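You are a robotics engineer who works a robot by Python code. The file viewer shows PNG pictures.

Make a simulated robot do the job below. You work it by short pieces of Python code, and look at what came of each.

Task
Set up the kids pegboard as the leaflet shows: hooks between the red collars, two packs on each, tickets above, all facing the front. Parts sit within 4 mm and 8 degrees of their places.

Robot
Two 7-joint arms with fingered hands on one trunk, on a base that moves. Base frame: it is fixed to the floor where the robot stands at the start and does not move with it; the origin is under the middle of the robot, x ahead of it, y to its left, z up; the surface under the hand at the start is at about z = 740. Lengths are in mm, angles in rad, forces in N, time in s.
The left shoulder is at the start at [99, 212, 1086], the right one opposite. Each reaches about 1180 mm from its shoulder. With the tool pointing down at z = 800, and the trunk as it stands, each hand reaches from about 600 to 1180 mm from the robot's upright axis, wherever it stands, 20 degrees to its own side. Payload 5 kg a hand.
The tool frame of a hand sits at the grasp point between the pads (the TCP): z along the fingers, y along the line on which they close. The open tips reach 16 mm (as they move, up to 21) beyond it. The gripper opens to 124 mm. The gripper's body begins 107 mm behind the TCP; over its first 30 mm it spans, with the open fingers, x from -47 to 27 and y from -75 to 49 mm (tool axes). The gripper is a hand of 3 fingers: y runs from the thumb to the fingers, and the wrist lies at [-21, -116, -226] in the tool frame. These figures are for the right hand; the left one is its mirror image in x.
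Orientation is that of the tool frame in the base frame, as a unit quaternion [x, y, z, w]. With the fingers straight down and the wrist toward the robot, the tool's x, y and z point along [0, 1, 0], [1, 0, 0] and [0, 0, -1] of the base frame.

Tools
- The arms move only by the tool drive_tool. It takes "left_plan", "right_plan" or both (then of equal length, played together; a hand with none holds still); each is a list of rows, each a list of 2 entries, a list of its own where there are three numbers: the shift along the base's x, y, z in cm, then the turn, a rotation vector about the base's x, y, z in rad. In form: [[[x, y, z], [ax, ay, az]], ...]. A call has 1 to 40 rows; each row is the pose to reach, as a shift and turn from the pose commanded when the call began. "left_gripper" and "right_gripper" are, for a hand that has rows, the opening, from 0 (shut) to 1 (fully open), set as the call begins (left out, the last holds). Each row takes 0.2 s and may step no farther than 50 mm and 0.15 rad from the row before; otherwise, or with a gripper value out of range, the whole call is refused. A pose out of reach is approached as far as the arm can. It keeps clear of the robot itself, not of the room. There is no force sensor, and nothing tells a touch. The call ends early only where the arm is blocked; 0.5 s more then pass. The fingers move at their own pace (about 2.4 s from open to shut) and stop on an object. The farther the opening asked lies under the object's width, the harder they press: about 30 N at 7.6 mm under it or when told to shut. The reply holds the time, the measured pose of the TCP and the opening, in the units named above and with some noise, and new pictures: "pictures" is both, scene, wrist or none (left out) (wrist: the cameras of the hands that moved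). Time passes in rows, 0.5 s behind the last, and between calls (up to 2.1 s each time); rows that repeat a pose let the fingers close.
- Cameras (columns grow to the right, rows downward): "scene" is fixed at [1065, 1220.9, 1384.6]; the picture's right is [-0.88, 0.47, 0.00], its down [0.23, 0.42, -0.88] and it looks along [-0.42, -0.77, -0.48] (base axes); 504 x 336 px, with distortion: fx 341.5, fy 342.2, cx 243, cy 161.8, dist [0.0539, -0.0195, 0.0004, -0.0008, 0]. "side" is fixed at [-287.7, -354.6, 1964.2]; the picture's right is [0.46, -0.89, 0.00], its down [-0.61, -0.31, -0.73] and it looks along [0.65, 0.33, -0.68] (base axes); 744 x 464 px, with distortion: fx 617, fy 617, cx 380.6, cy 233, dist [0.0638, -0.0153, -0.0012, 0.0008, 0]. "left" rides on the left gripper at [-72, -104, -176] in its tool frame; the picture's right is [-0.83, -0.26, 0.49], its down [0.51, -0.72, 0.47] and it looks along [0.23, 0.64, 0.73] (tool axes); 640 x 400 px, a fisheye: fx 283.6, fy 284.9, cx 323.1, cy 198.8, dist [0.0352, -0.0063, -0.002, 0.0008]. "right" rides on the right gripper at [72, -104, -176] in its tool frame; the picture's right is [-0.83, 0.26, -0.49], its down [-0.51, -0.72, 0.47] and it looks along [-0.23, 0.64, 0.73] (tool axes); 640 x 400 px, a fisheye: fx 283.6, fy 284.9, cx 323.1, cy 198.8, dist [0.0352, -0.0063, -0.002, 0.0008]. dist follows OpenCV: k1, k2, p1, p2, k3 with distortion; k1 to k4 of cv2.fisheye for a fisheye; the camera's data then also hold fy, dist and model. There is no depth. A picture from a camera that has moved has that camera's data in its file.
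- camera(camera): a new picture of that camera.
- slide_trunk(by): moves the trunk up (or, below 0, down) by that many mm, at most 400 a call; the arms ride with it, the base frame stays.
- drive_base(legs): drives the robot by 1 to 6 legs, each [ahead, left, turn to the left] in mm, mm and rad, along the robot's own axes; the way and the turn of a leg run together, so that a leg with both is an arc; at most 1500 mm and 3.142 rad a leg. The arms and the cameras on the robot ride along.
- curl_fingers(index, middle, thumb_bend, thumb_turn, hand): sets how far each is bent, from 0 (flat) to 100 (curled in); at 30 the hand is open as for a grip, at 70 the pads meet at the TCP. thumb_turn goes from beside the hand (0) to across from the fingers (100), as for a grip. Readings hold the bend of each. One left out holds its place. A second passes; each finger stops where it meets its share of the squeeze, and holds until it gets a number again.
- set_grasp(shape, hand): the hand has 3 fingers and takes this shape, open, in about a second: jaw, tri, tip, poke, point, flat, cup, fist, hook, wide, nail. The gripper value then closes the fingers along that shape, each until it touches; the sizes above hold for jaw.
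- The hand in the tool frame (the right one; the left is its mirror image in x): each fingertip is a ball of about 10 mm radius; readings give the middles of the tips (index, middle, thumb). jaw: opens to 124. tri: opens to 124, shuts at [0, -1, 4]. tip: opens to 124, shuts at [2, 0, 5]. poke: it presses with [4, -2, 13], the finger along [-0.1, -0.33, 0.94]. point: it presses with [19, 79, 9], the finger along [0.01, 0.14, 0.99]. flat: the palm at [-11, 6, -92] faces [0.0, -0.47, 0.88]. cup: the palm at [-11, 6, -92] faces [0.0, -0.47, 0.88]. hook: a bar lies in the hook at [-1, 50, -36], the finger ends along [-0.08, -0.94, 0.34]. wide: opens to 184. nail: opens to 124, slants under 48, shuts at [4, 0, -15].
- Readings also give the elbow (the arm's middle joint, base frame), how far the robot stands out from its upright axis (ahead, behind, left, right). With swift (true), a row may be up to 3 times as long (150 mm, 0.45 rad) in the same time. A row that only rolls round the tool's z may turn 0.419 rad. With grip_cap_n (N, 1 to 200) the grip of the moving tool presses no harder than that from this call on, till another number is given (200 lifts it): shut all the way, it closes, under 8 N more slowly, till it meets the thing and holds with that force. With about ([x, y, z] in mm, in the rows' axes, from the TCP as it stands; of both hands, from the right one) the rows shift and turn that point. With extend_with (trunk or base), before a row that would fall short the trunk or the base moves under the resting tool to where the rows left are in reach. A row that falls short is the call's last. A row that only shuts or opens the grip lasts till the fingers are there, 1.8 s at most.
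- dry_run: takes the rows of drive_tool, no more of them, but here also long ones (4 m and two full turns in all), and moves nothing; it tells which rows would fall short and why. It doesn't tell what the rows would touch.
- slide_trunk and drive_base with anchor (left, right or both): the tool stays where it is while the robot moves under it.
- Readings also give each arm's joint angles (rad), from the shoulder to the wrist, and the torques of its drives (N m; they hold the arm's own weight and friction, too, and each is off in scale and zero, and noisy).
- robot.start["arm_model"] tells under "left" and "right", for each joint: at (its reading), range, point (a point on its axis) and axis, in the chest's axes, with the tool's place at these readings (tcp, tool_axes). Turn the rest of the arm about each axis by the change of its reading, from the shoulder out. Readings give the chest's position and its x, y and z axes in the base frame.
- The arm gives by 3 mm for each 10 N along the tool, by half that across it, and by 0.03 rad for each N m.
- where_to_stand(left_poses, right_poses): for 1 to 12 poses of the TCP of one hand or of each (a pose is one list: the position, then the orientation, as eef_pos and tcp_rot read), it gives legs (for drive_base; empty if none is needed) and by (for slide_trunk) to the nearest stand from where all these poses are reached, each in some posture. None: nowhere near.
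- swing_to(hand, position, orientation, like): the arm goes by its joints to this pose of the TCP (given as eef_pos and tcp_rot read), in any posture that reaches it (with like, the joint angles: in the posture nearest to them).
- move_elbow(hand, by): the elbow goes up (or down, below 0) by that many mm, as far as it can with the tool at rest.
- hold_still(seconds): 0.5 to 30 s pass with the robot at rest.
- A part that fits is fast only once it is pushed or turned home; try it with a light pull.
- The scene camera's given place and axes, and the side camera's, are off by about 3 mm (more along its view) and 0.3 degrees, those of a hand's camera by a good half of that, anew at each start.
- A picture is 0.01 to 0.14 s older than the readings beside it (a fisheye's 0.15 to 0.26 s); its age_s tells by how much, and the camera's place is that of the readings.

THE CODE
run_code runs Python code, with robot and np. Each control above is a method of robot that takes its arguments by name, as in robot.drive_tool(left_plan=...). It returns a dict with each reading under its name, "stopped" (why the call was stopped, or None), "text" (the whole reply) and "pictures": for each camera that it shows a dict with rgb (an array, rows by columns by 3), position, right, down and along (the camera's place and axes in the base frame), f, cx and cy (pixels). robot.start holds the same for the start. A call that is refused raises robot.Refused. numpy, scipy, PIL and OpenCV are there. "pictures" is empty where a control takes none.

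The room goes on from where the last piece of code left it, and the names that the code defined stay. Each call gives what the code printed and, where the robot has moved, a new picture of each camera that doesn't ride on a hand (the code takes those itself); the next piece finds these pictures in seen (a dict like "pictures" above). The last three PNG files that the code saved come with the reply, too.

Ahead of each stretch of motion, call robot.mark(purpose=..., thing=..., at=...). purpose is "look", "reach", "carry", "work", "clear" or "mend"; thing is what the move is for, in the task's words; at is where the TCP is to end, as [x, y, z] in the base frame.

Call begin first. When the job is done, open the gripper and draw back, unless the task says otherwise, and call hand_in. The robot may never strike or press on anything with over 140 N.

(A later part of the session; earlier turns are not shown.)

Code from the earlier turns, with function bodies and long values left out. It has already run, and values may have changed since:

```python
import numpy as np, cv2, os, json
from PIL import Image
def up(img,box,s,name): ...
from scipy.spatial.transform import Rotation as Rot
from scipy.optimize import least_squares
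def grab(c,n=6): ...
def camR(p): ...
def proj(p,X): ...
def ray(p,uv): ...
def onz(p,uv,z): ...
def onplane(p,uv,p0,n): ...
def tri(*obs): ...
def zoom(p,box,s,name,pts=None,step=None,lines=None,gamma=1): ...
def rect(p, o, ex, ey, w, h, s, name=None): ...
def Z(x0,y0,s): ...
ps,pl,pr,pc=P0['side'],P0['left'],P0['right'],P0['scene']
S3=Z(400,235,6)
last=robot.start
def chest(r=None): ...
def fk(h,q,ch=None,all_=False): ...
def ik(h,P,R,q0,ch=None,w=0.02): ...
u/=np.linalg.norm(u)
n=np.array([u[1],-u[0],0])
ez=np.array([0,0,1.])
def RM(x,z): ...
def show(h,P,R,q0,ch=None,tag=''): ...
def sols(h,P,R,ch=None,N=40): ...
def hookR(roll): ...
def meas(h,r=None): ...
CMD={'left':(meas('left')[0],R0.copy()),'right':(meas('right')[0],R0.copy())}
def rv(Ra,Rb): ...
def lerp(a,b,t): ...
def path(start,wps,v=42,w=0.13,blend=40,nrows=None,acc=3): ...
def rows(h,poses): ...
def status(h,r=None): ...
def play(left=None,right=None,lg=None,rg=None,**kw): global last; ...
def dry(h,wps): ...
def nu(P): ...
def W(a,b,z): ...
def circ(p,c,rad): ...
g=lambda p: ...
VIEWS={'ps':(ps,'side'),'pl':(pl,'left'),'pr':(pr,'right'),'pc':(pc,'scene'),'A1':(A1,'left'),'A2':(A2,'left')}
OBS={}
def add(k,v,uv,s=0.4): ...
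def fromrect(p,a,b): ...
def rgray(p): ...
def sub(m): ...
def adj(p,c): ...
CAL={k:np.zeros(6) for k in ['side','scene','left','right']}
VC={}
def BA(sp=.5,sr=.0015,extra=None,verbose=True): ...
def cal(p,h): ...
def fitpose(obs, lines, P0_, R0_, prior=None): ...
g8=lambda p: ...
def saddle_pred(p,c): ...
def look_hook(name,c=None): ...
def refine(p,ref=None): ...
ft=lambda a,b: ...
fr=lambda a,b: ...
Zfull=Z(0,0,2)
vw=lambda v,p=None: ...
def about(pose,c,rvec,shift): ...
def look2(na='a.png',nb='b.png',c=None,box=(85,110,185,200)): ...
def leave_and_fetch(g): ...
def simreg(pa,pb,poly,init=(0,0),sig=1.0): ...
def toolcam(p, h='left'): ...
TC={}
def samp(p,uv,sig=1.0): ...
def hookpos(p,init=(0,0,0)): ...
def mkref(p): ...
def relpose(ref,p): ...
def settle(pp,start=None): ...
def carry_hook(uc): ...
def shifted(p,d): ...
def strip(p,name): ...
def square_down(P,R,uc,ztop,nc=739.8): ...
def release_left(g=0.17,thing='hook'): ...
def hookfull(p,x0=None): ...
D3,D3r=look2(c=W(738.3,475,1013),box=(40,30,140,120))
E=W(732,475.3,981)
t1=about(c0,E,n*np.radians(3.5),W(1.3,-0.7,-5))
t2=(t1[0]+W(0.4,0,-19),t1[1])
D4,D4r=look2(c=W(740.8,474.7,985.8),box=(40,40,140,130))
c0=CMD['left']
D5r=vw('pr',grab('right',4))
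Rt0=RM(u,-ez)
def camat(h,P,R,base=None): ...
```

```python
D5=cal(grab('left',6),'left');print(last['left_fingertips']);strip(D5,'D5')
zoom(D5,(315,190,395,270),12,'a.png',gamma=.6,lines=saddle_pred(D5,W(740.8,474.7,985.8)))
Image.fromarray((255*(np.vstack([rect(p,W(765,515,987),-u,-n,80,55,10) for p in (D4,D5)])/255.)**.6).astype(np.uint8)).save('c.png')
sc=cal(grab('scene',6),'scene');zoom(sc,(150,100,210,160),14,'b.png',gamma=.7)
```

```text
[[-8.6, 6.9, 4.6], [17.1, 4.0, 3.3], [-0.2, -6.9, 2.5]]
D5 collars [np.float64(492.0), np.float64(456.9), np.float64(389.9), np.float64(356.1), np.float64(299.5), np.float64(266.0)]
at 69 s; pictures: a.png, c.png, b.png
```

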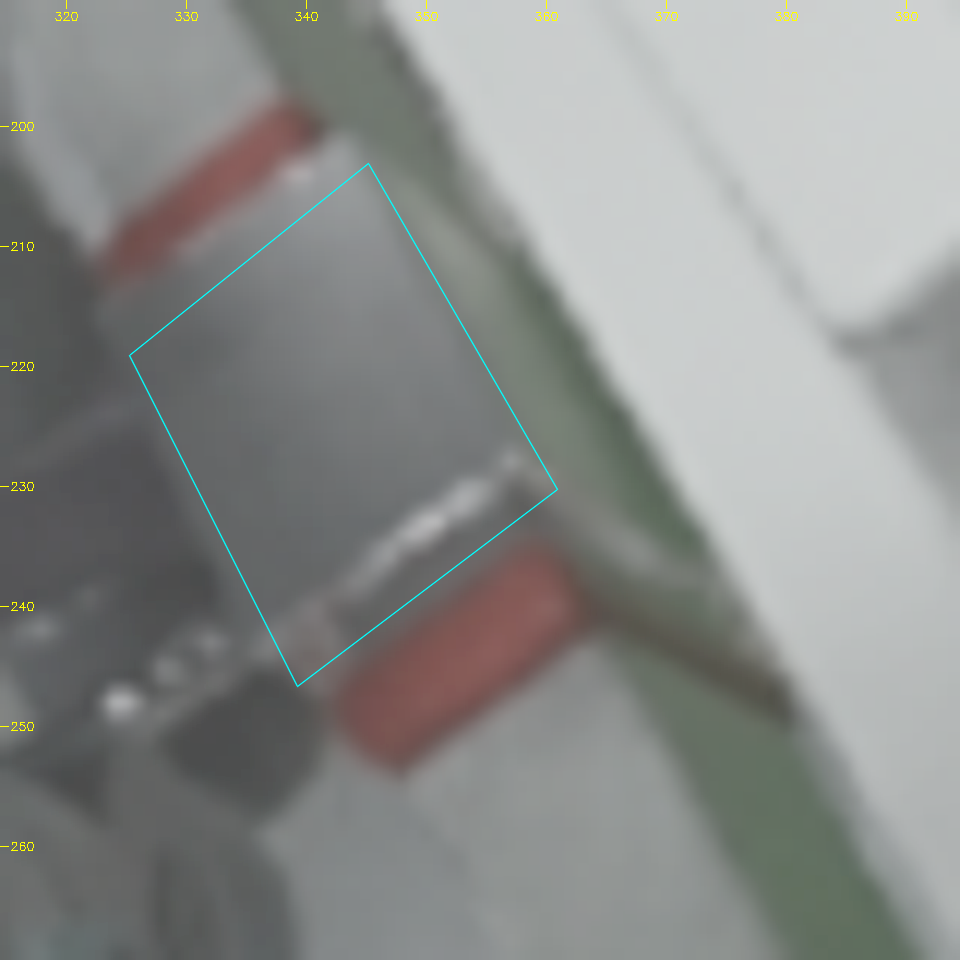

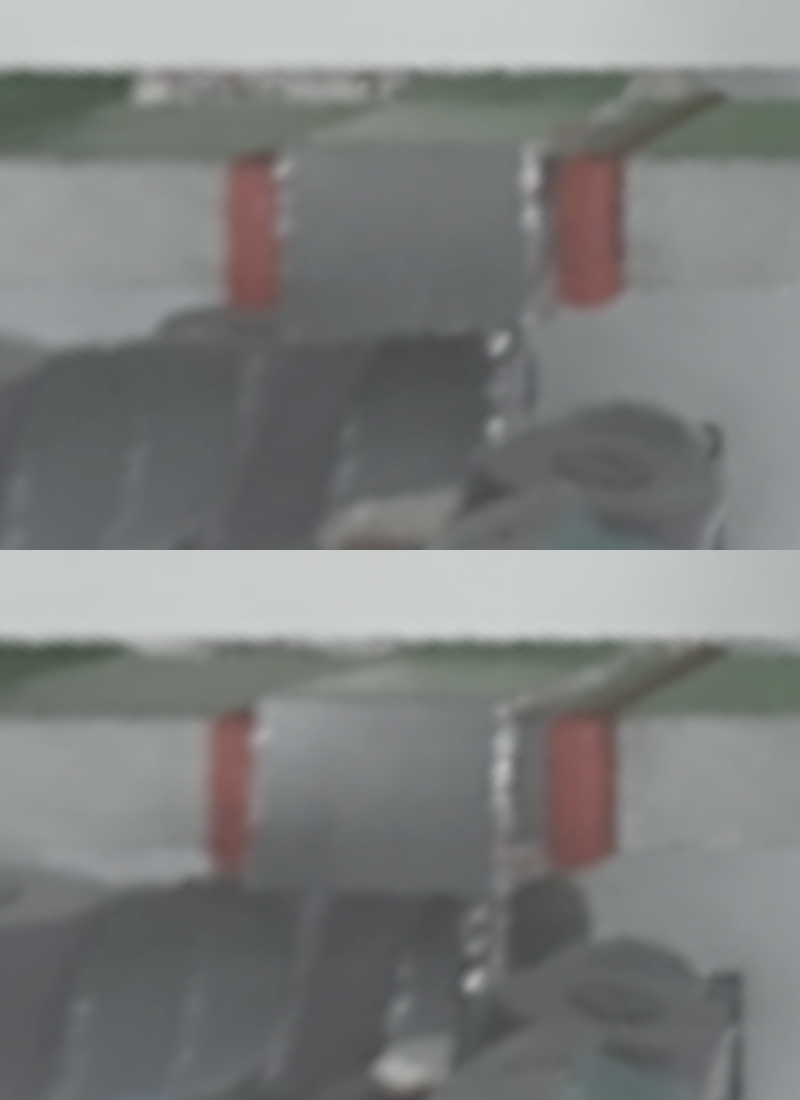

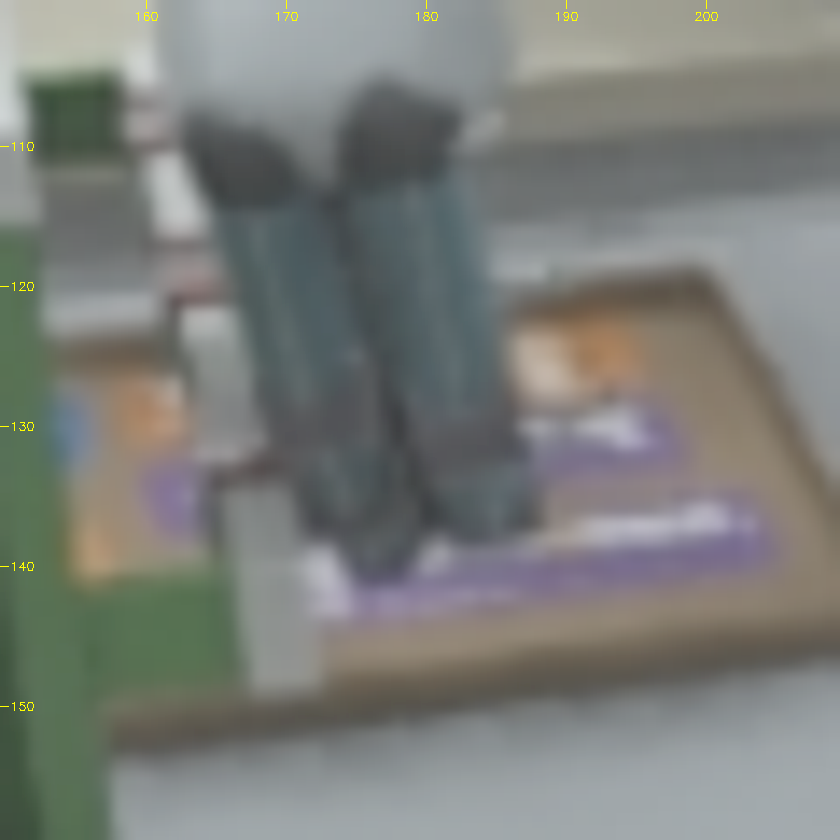

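```python
r=release_left(0.2)
D6,D6r=look2(c=W(740.8,474.7,985.8),box=(40,40,140,130));strip(D6,'D6')
Image.fromarray((255*(rect(D6,W(765,515,987),-u,-n,80,55,10)/255.)**.6).astype(np.uint8)).save('c.png')
```

```text
left t 70.3 pos [791.1 314.5 970.1] d [-0.6 -0.2  0.2] drot [0.001 0.002 0.   ] open 22.0 q [ 2.57  0.78 -1.85  1.66  1.36 -1.9   2.  ] elbow [ 443.  524. 1210.] stopped None
D6 collars [np.float64(491.4), np.float64(457.8), np.float64(390.5), np.float64(356.9), np.float64(299.5), np.float64(266.0)]
at 70 s; pictures: scene, side, a.png, b.png, c.png
```

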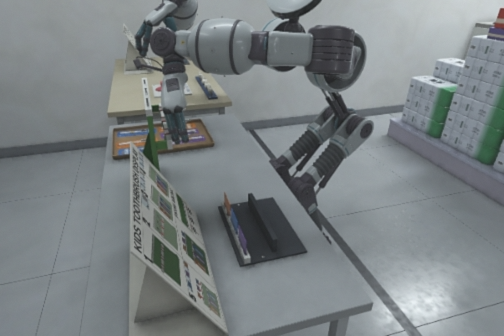

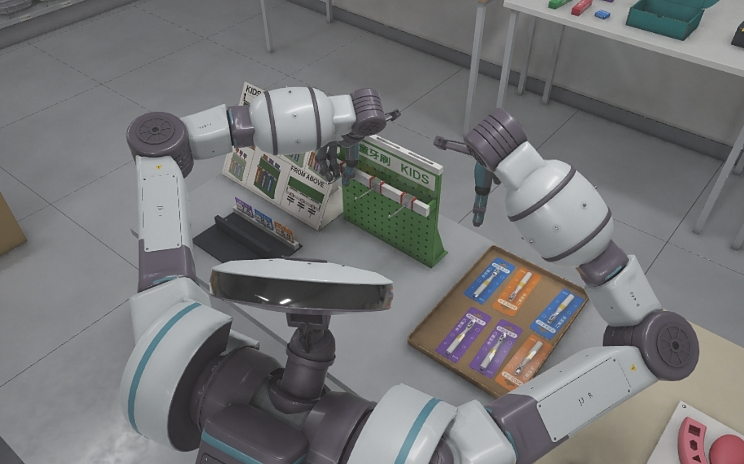

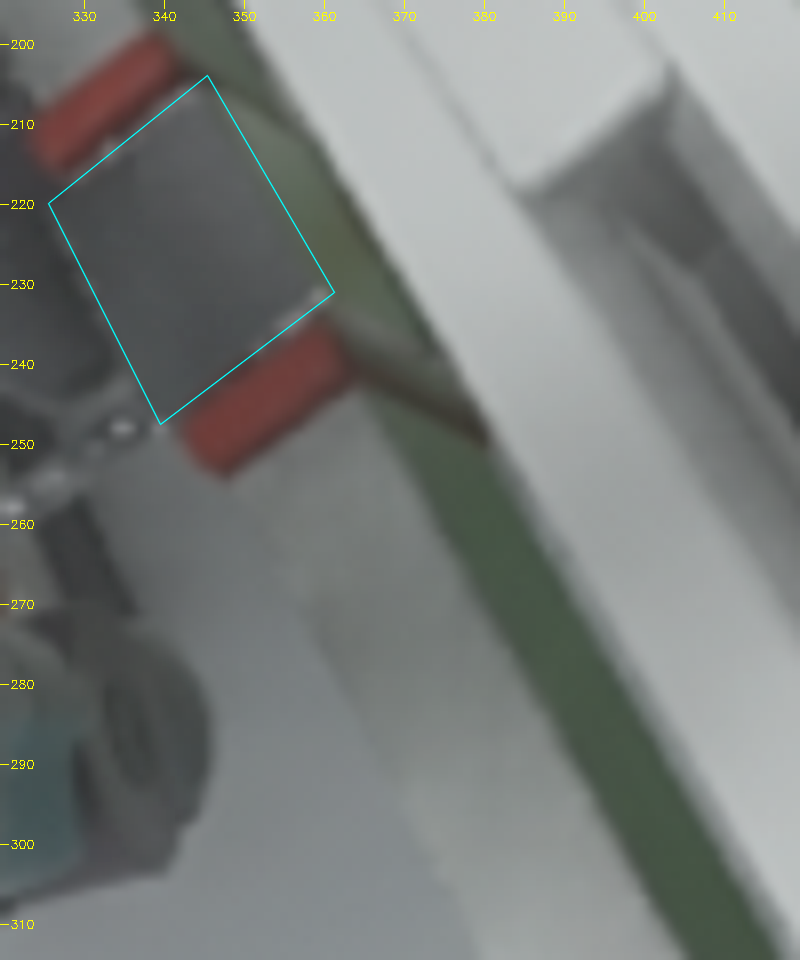

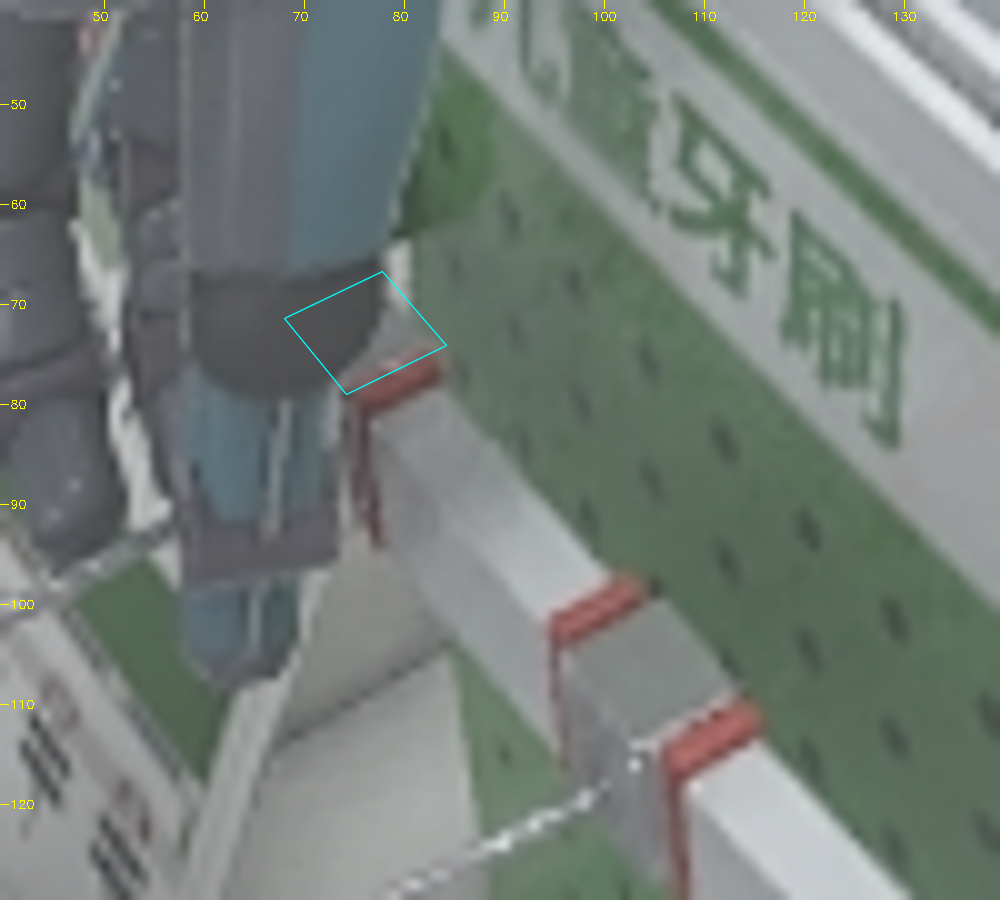

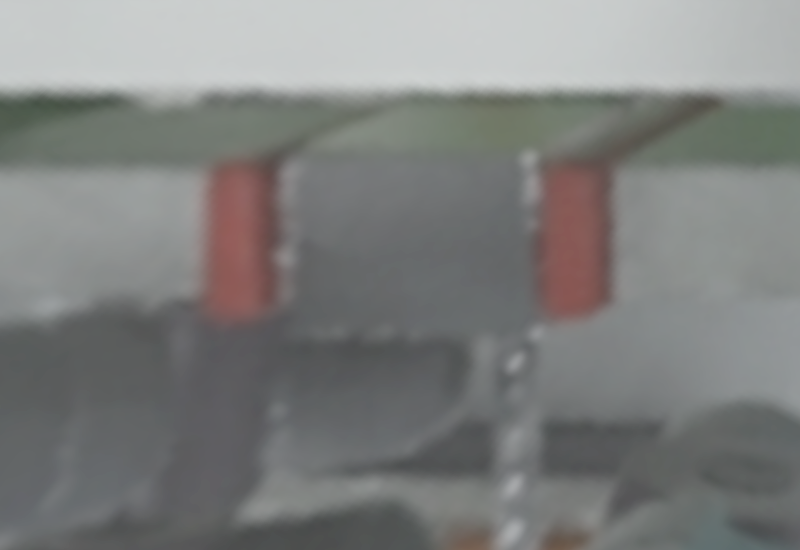

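```python
Rw=Rot.from_rotvec(ez*np.radians(-30)).as_matrix()@Rot.from_rotvec(-u*np.radians(15)).as_matrix()@Rt0
Pw=W(622,592,965);c0=CMD['left']
up1=(c0[0]+ez*45-n*5,c0[1]);mid=(W(630,540,1035),lerp(c0,(Pw,Rw),.4)[1])
pp=settle(path(c0,[up1,mid,(Pw,Rw)],v=42,w=.14,blend=[20,45]))
print(len(pp));dry('left',pp)
print(nu(camat('left',Pw,Rw)['position']))
```

```text
19
every row is in reach
left fingertips at the last pose, as now bent (base frame): [[744.0, 428.0, 966.0], [759.0, 446.0, 965.0], [717.0, 464.0, 955.0]]
[ 459.3  601.8 1108.3]
at 70 s; pictures: scene, side
```

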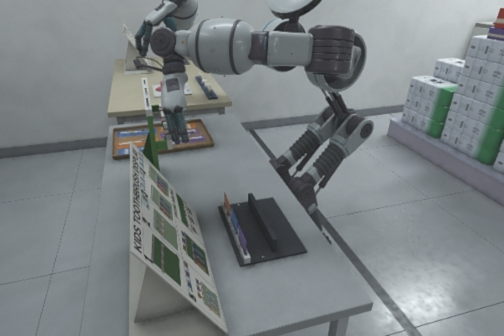

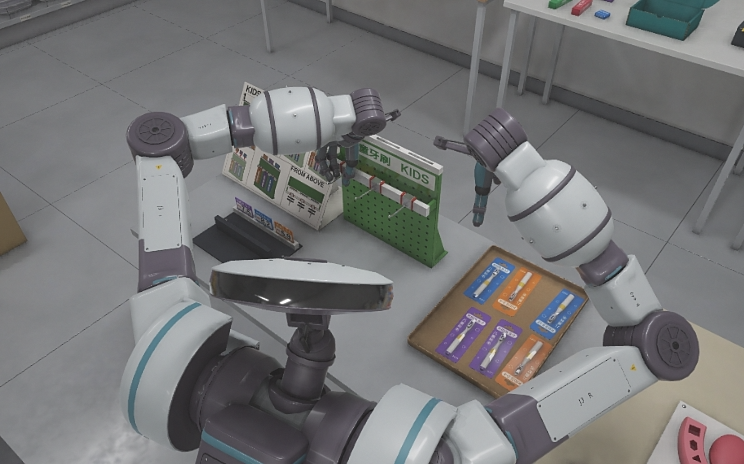

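```python
robot.mark(purpose='clear',thing='hook',at=Pw.round().tolist())
r=play(left=pp)
E1=grab('left',8);E1r=grab('right',8);E1s=grab('side',8);E1c=grab('scene',8)
zoom(E1,(0,0,640,400),2,'a.png',step=40)
zoom(E1,(280,10,470,170),7,'b.png',gamma=.8)
zoom(E1r,(30,50,185,205),7,'c.png',gamma=.8)
```

```text
left t 74.4 pos [732.6 448.3 966. ] d [-0.1  0.5  1. ] drot [-0.001 -0.001  0.   ] open 22.0 q [ 2.36  1.44 -1.61  1.76  2.05 -0.86 -0.56] elbow [ 194.  681. 1105.] stopped None
at 74 s; pictures: scene, side, a.png, b.png, c.png
```

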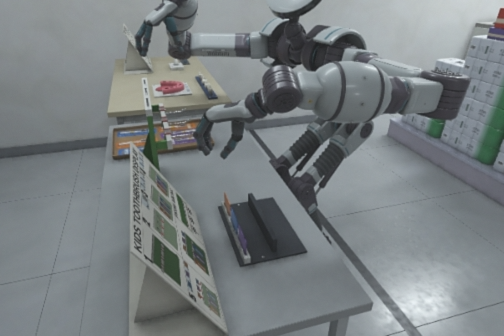

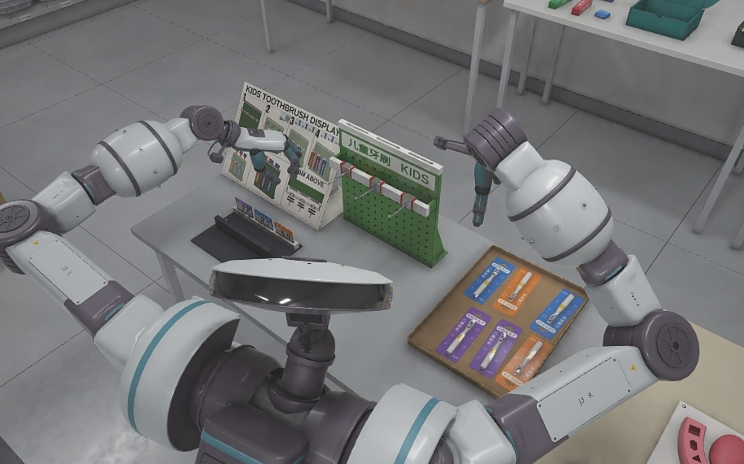

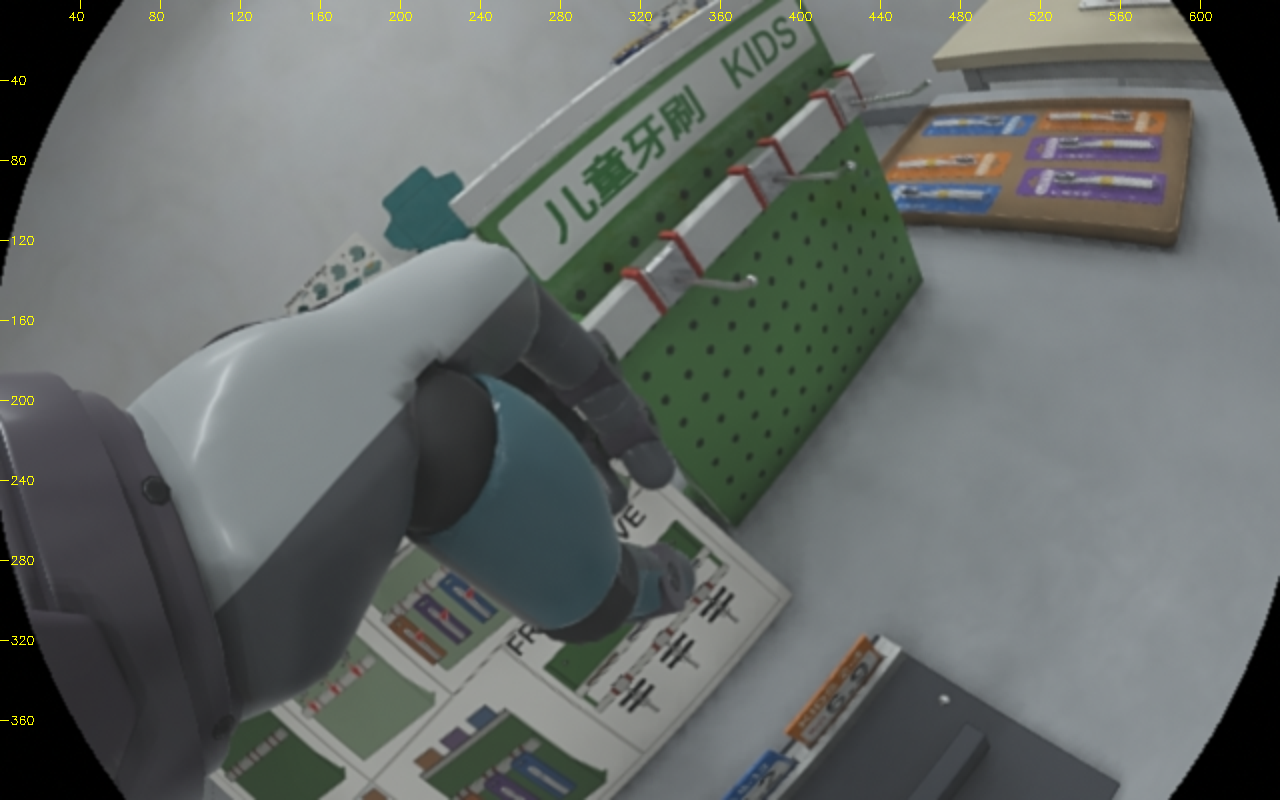

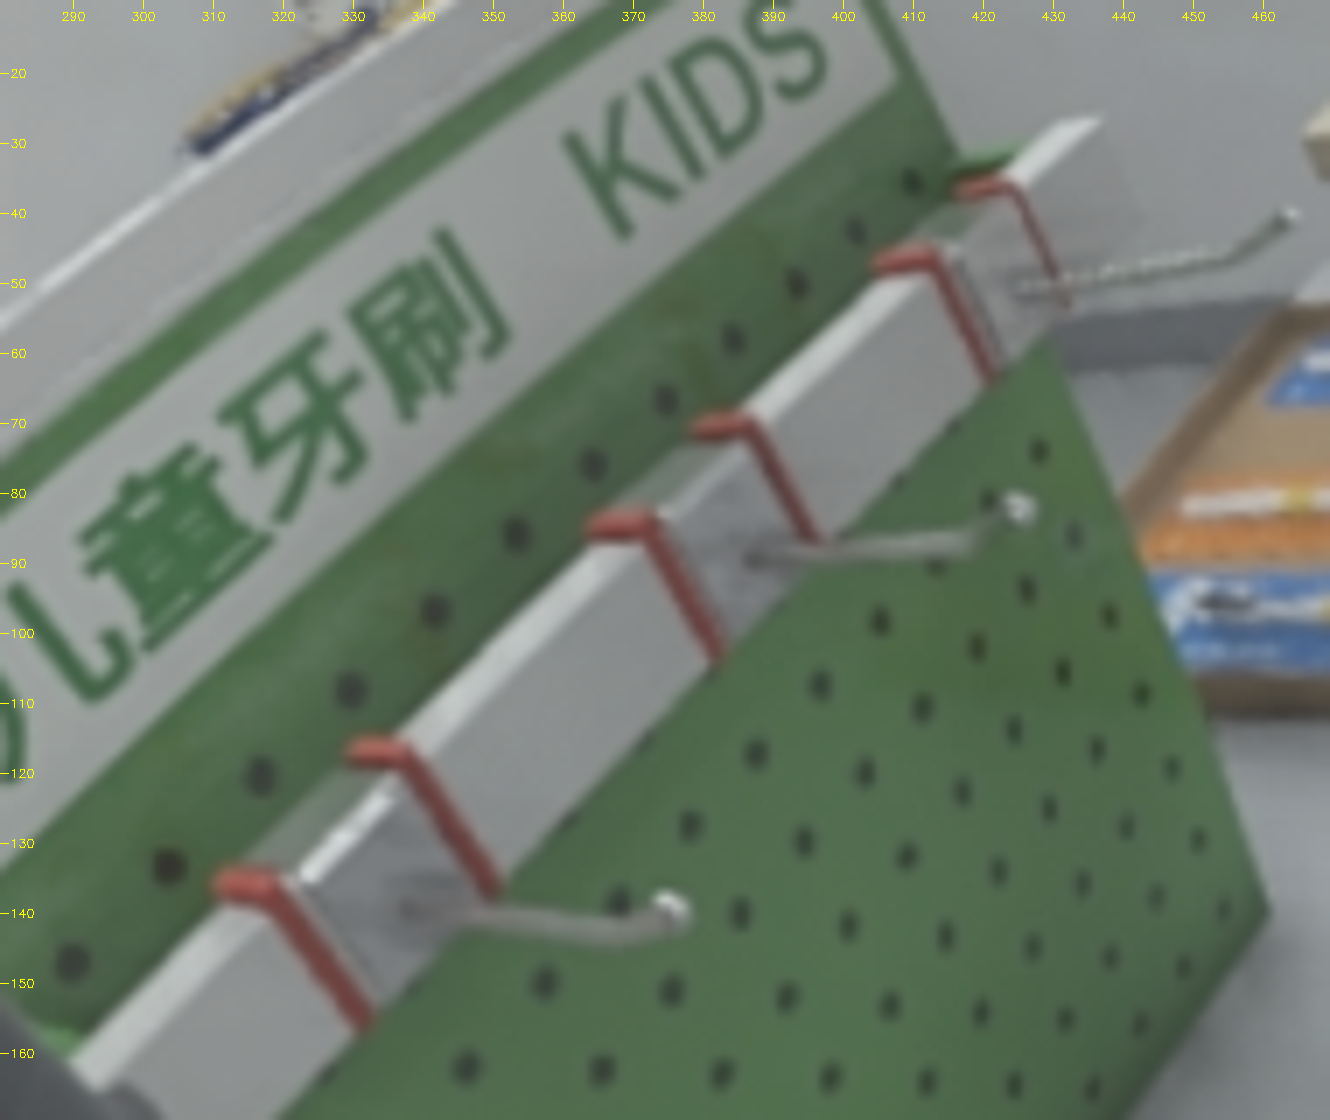

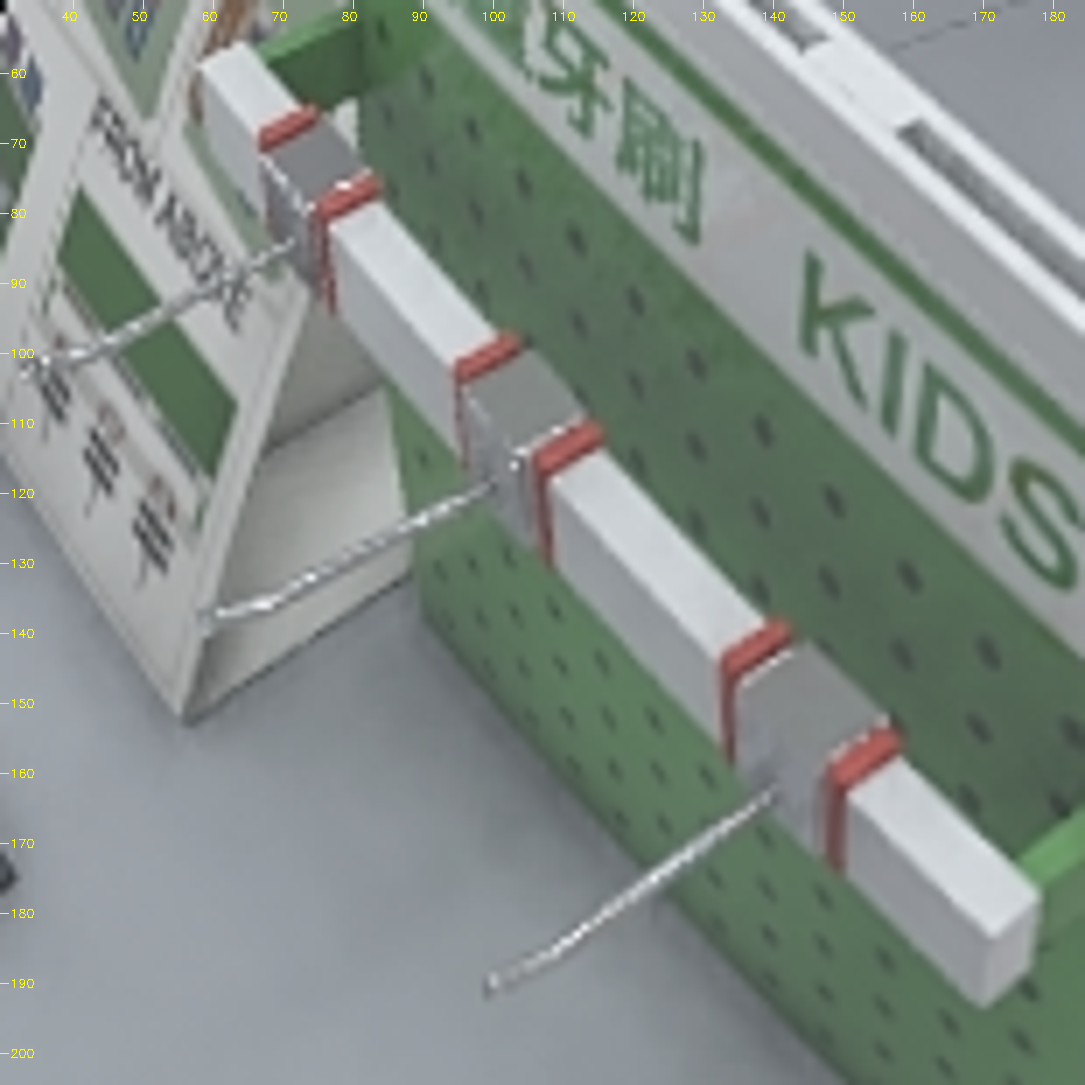

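```python
zoom(E1s,(315,155,425,235),11,'a.png',gamma=1.2)
zoom(E1,(435,40,605,130),8,'b.png',gamma=.9)
zoom(E1c,(145,85,215,160),14,'c.png',gamma=.9)
```

```text
at 74 s; pictures: a.png, b.png, c.png
```

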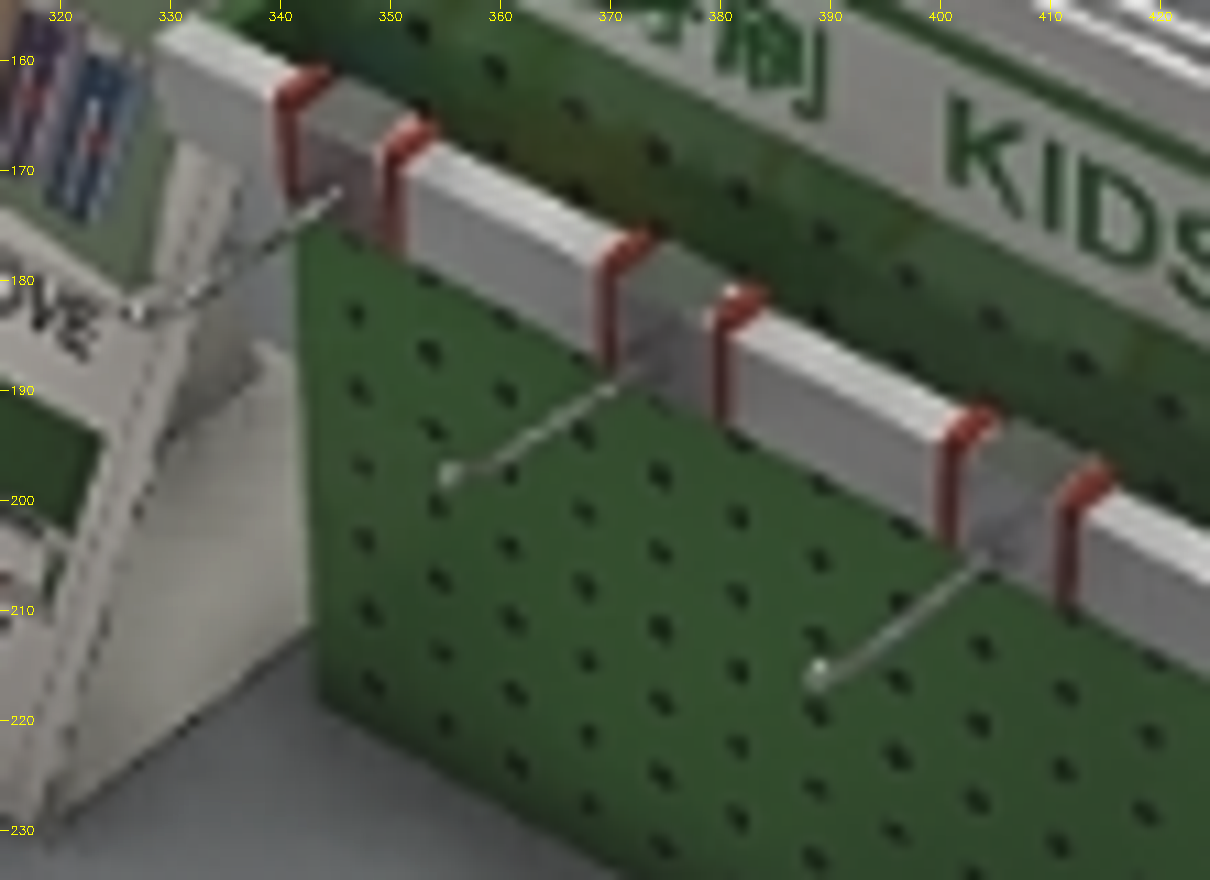

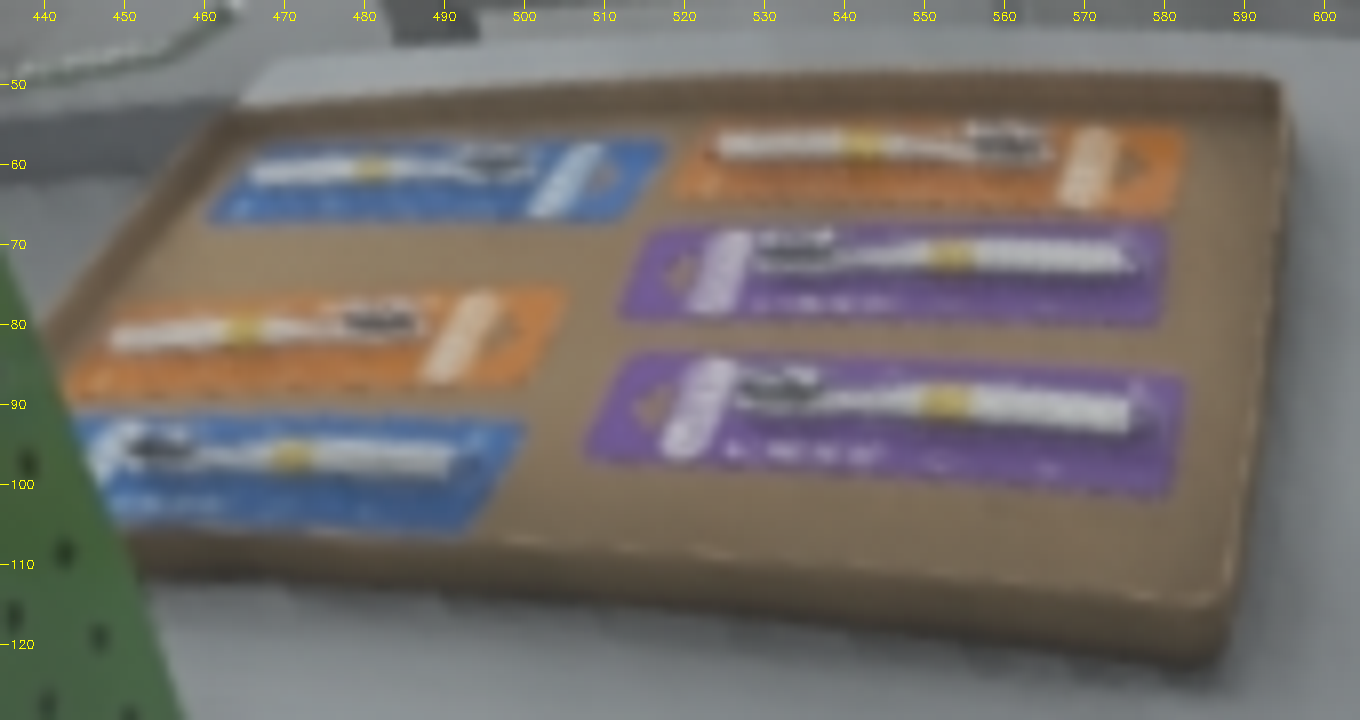

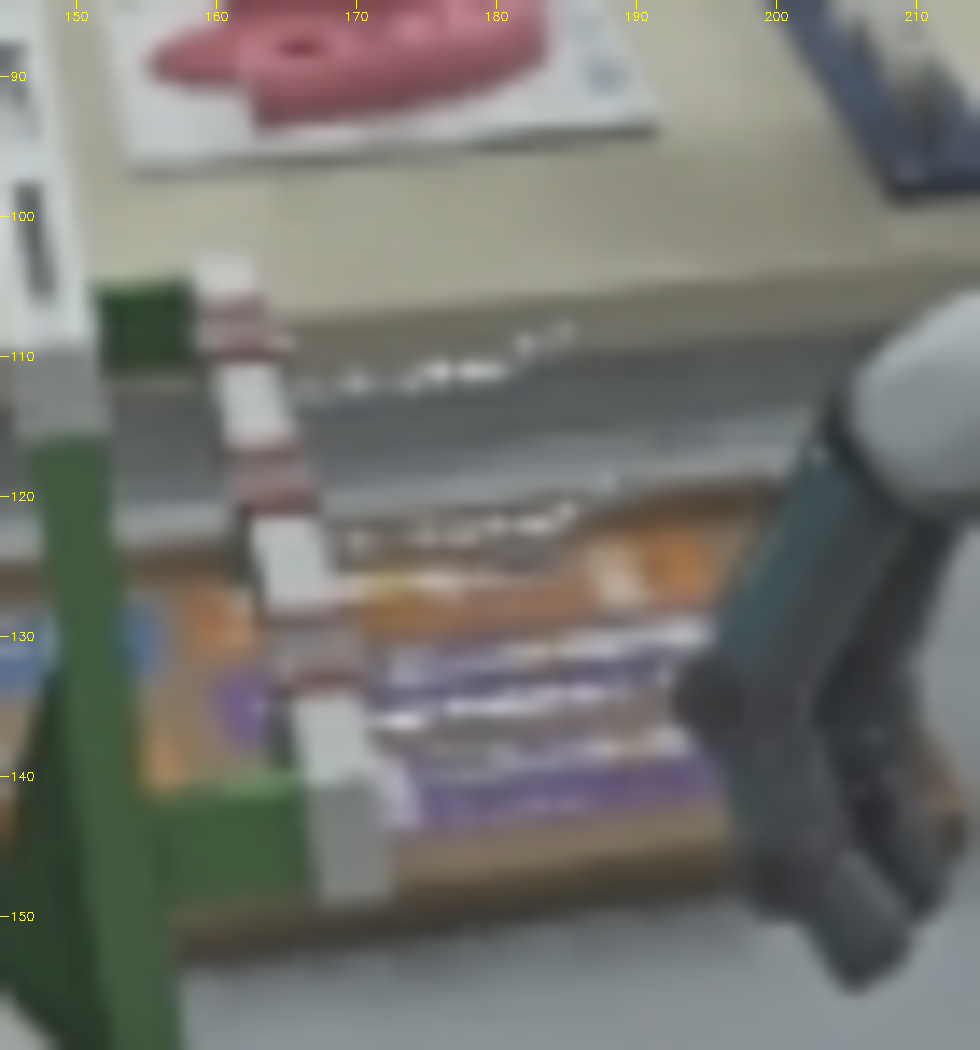

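```python
VIEWS['E1']=(E1,'left')
Zq=Z(280,10,7);Zr=Z(30,50,7);Zs=Z(315,155,11);Zt=Z(435,40,8);Zu=Z(145,85,14)
for k,p in dict(c1=(266,884),c2=(402,750),c3=(645,522),c4=(748,422),c5=(931,258),c6=(1007,185)).items(): add(k,'E1',Zq(*p),.5)
add('rail top FR','E1',Zq(1102,118),.5);add('rail top FL','E1',Zq(100,1092),.5);add('base FR','E1',Zq(1272,911),.5);add('base FL','E1',Zfull(737,526),.7)
for k,a,b,c in [('tip1',(669,912),(36,368),(137,314)),('tip2',(1018,509),(207,620),(450,475)),('tip3',(1287,216),(492,986),(819,674))]:
    add(k,'E1',Zq(*a),.3);add(k,'pr',Zr(*b),.5 if k!='tip1' else 1.2);add(k,'ps',Zs(*c),.3)
add('tip3','pc',Zu(566,330),.5);add('tip2','pc',Zu(615,484),.6)
for k,a,b in [('root1',(408,909),(295,245)),('root2',(752,561),(490,487)),('root3',(1020,291),(772,797))]:
    add(k,'E1',Zq(*a),.6);add(k,'pr',Zr(*b),.7)
for k,a,b in [('bend2',(968,547),(268,604)),('bend3',(1228,260),(553,955))]:
    add(k,'E1',Zq(*a),.7);add(k,'pr',Zr(*b),.8)
for k,p in [('blue yel',(292,457)),('or yel',(246,330)),('pur yel',(947,403)),('pur2 yel',(951,256)),('or hole',(505,328)),('pur hole',(655,408)),('pur2 hole',(682,273))]: add(k,'E1',Zt(*p),.4)
for k,a,b in [('blue2 yel',(372,169),(974,430)),('or2 yel',(863,146),(780,715)),('blue2 hole',(601,179),(858,566)),('or2 hole',(1131,164),(660,882))]:
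    add(k,'E1',Zt(*a),.4);add(k,'ps',S3(*b),.4)
LOOSE={'A1':4,'A2':4,'B1':4}
import inspect
def BA(sp=.7,sr=.002,verbose=True,extra=None):
    keys=[k for k in OBS if len(OBS[k])>1];cams=list(CAL);hv=[v for v in VIEWS if VIEWS[v][1] in('left','right')]
    X0=np.array([tri(*[(adj(VIEWS[v][0],CAL[VIEWS[v][1]]+VC.get(v,0)),uv) for v,uv,s in OBS[k]])[0] for k in keys])
    byv={v:[(i,uv,s) for i,k in enumerate(keys) for vv,uv,s in OBS[k] if vv==v] for v in VIEWS}
    byv={v:(np.array([a[0] for a in o],int),np.array([a[1] for a in o]),np.array([a[2] for a in o])) for v,o in byv.items() if o}
    sc=np.array([1,1,1,1e-3,1e-3,1e-3])
    def un(x):
        C={c:x[6*i:6*i+6]*sc for i,c in enumerate(cams)};V={v:x[24+6*i:30+6*i]*sc for i,v in enumerate(hv)};return C,V,x[24+6*len(hv):].reshape(-1,3)
    def f(x):
        C,V,X=un(x);r=[]
        for v,(ii,uv,s) in byv.items():
            p=adj(VIEWS[v][0],C[VIEWS[v][1]]+V.get(v,0));r.append(((proj(p,X[ii])-uv)/s[:,None]).ravel())
        for c in cams: r.append(C[c]/(np.array([2.5,2.5,4,.004,.004,.004]) if c in('side','scene') else np.array([1.3,1.3,2,.0025,.0025,.0025])))
        for v in hv: k=LOOSE.get(v,1);r.append(V[v]/np.array([sp*k,sp*k,sp*k,sr,sr,sr]))
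        if extra: r.append(extra(dict(zip(keys,X))))
        return np.concatenate(r)
    x0=np.r_[np.concatenate([CAL[c]/sc for c in cams]),np.concatenate([VC.get(v,np.zeros(6))/sc for v in hv]),X0.ravel()]
    s=least_squares(f,x0,loss='soft_l1',f_scale=2.,max_nfev=40);C,V,X=un(s.x);CAL.update(C);VC.update(V)
    sd=np.sqrt(np.diag(np.linalg.inv(s.jac.T@s.jac)));SD=dict(zip(keys,un(sd)[2]))
    if verbose:
        print('rms',np.sqrt(np.mean(s.fun**2)))
        for c in cams: print(c,(C[c]/sc).round(1),sd[6*cams.index(c):6*cams.index(c)+6].round(1))
        for v in hv: print(v,(V[v]/sc).round(1))
    return dict(zip(keys,X)),SD
def extra(X):
    r=[(np.linalg.norm(X[a]-X[b])-100)/.3 for a,b in [('c1','c3'),('c3','c5'),('c2','c4'),('c4','c6')]]
    r+=[(X['c1'][2]-X['c6'][2])/.3,(X['top FR'][2]-X['s1r'][2])/.3,(X['base FL'][2]-X['base FR'][2])/.5]
    hs=[k for k in X if 'hole' in k];m=np.mean([X[k][2] for k in hs]);r+=[(X[k][2]-m)/.3 for k in hs]
    return np.array(r)
PT,SD=BA(extra=extra)
for k in PT:
    if not k.startswith(('lf','h1','h3','plate')): print(k,nu(PT[k]),SD[k].round(1))
```

```text
rms 0.49490290260492714
side [ 0.6  2.4 -2.2  2.3 -2.6 -1.7] [2.1 2.3 2.7 1.6 1.4 1.6]
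scene [0.3 0.4 4.5 3.1 0.1 0.8] [2.1 2.2 3.2 2.3 2.  2.8]
left [-0.8 -0.   0.4  0.5 -3.   0.5] [1.  0.9 1.2 1.6 1.6 1.5]
right [ 0.8  0.3 -0.7  0.  -0.3  1.8] [1.  1.  1.3 1.9 1.9 2. ]
pl [ 0.4  0.5 -0.   0.5 -2.1 -0.6]
pr [ 0.2  0.1 -0.1  0.  -0.2  1.1]
A1 [ 0.6 -1.5  0.9 -0.6 -0.4  0.9]
A2 [-1.  -1.4  0.2  0.3  0.5 -1.5]
B1 [ 1.9 -2.3  0.8 -0.6 -0.7 -0.3]
E1 [-0.8 -0.2 -0.1  0.8  0.8  1.9]
top FR [ 775.8  215.4 1077. ] [1.1 1.  1.4]
top BR [ 791.9  215.3 1077.1] [1.1 1.  1.4]
rail top FL [734.  535.4 982.7] [1.1 1.  1.4]
rail top BL [747.7 535.4 983.7] [1.2 1.2 1.6]
rail top FR [734.5 216.  982.8] [1.1 1.  1.5]
rail top BR [747.6 216.1 982.8] [1.1 1.  1.5]
base FR [777.3 215.8 739.7] [1.4 1.4 1.9]
base FL [777.7 534.7 739.8] [1.5 1.2 2. ]
c1 [734.6 492.5 986.5] [1.1 1.  1.4]
c2 [734.6 458.9 986.6] [1.1 1.  1.4]
c3 [734.1 392.5 986.3] [1.  1.  1.4]
c4 [734.  358.9 986.3] [1.  1.  1.4]
c5 [734.2 292.6 986.2] [1.1 1.  1.5]
c6 [734.1 259.  986.5] [1.1 1.  1.4]
s1l [ 784.8  512.2 1076.1] [1.9 1.5 2. ]
s1r [ 783.8  440.1 1077. ] [1.2 1.3 1.4]
s2l [ 783.9  411.7 1076.9] [1.2 1.4 1.6]
s2r [ 783.9  339.3 1077.4] [1.1 1.2 1.6]
s3l [ 783.9  311.5 1076.7] [1.1 1.2 1.7]
s3r [ 783.8  239.3 1077.4] [1.1 1.1 1.7]
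h2top [515.8 676.9 791. ] [1.1 1.1 1.9]
h2tip [437.5 676.9 780.1] [1.2 1.1 1.9]
blue hole [908.7  69.6 743.2] [1.7 1.5 1.9]
or hole [780.7 -12.1 743.4] [1.4 1.5 1.9]
pur hole [715.8  26.1 743.2] [1.3 1.4 1.9]
pur2 hole [730.7 -54.  743.2] [1.5 1.6 1.9]
blue yel [820.1  68.4 748. ] [1.5 1.5 2.1]
or yel [872.2  -5.9 748.6] [1.6 1.6 2.2]
pur yel [626.9  21.8 748.4] [1.3 1.4 2. ]
pur2 yel [641.6 -61.6 748.2] [1.4 1.5 2. ]
screwL [550.6 795.3 745.7] [1.2 1.2 2.1]
tpTL [596.9 794.1 803.6] [1.3 1.3 2.5]
tbTR [596.5 641.5 803.9] [1.2 1.3 2.4]
tip1 [662.6 475.9 973.7] [1.1 1.  1.4]
tip2 [662.6 379.8 976. ] [1.  1.  1.3]
tip3 [662.2 273.3 976. ] [1.  1.1 1.4]
root1 [732.6 475.4 966.3] [1.4 1.3 1.6]
root2 [730.9 377.  966.9] [1.3 1.3 1.6]
root3 [730.5 273.9 967.5] [1.3 1.4 1.6]
bend2 [676.2 380.  969.4] [1.2 1.4 1.6]
bend3 [677.  274.8 968.7] [1.3 1.4 1.6]
blue2 yel [ 871.8 -123.6  747.9] [2.  1.9 2.3]
or2 yel [ 687.8 -133.1  749.2] [1.8 1.8 2.2]
blue2 hole [ 780.1 -119.6  743.2] [1.7 1.8 1.9]
or2 hole [ 595.7 -134.7  743.4] [1.6 1.7 1.9]
at 74 s; pictures: none, as the robot has not moved
```

```python
TC={}
for h,p in [('left',pl),('right',pr)]:
    pm_,Rm_=meas(h,robot.start);q=cal(p,h)
    TC[h]=dict(position=Rm_.T@(q['position']-pm_),right=Rm_.T@q['right'],down=Rm_.T@q['down'],along=Rm_.T@q['along'])
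def packframe(name):
    h=PT[name+' hole'].copy();y=PT[name+' yel'].copy();h[2]=y[2]=743.3;x=(y-h)/np.linalg.norm(y-h);return h,RM(x,-ez)
hb,Rb=packframe('blue')
gb=hb+Rb[:,0]*102+ez*15
robot.mark(purpose='reach',thing='blue pack',at=gb.round().tolist())
pre=gb+ez*60
pp=settle(path(CMD['right'],[(pre+ez*80,Rb),(pre,Rb)],blend=60))
dry('right',pp)
r=play(right=pp,rg=0.33)
F1=grab('right',8);zoom(F1,(0,0,640,400),2,'a.png',step=40)
F1c=cal(F1,'right');rect(F1c,W(950,130,743.3),-u,-n,170,230,5,'b.png')
```

```text
every row is in reach
right fingertips at the last pose, as now bent (base frame): [[808.0, -33.0, 814.0], [832.0, -37.0, 813.0], [788.0, -175.0, 816.0]]
right t 78.0 pos [ 801.9 -104.8  818.8] d [-1.1 -1.7  0.5] drot [ 0.002  0.002 -0.007] open 40.0 q [ 1.72  0.66 -0.93  1.57  1.55 -1.35 -0.62] elbow [ 461. -481.  924.] stopped None
at 78 s; pictures: scene, side, a.png, b.png
```

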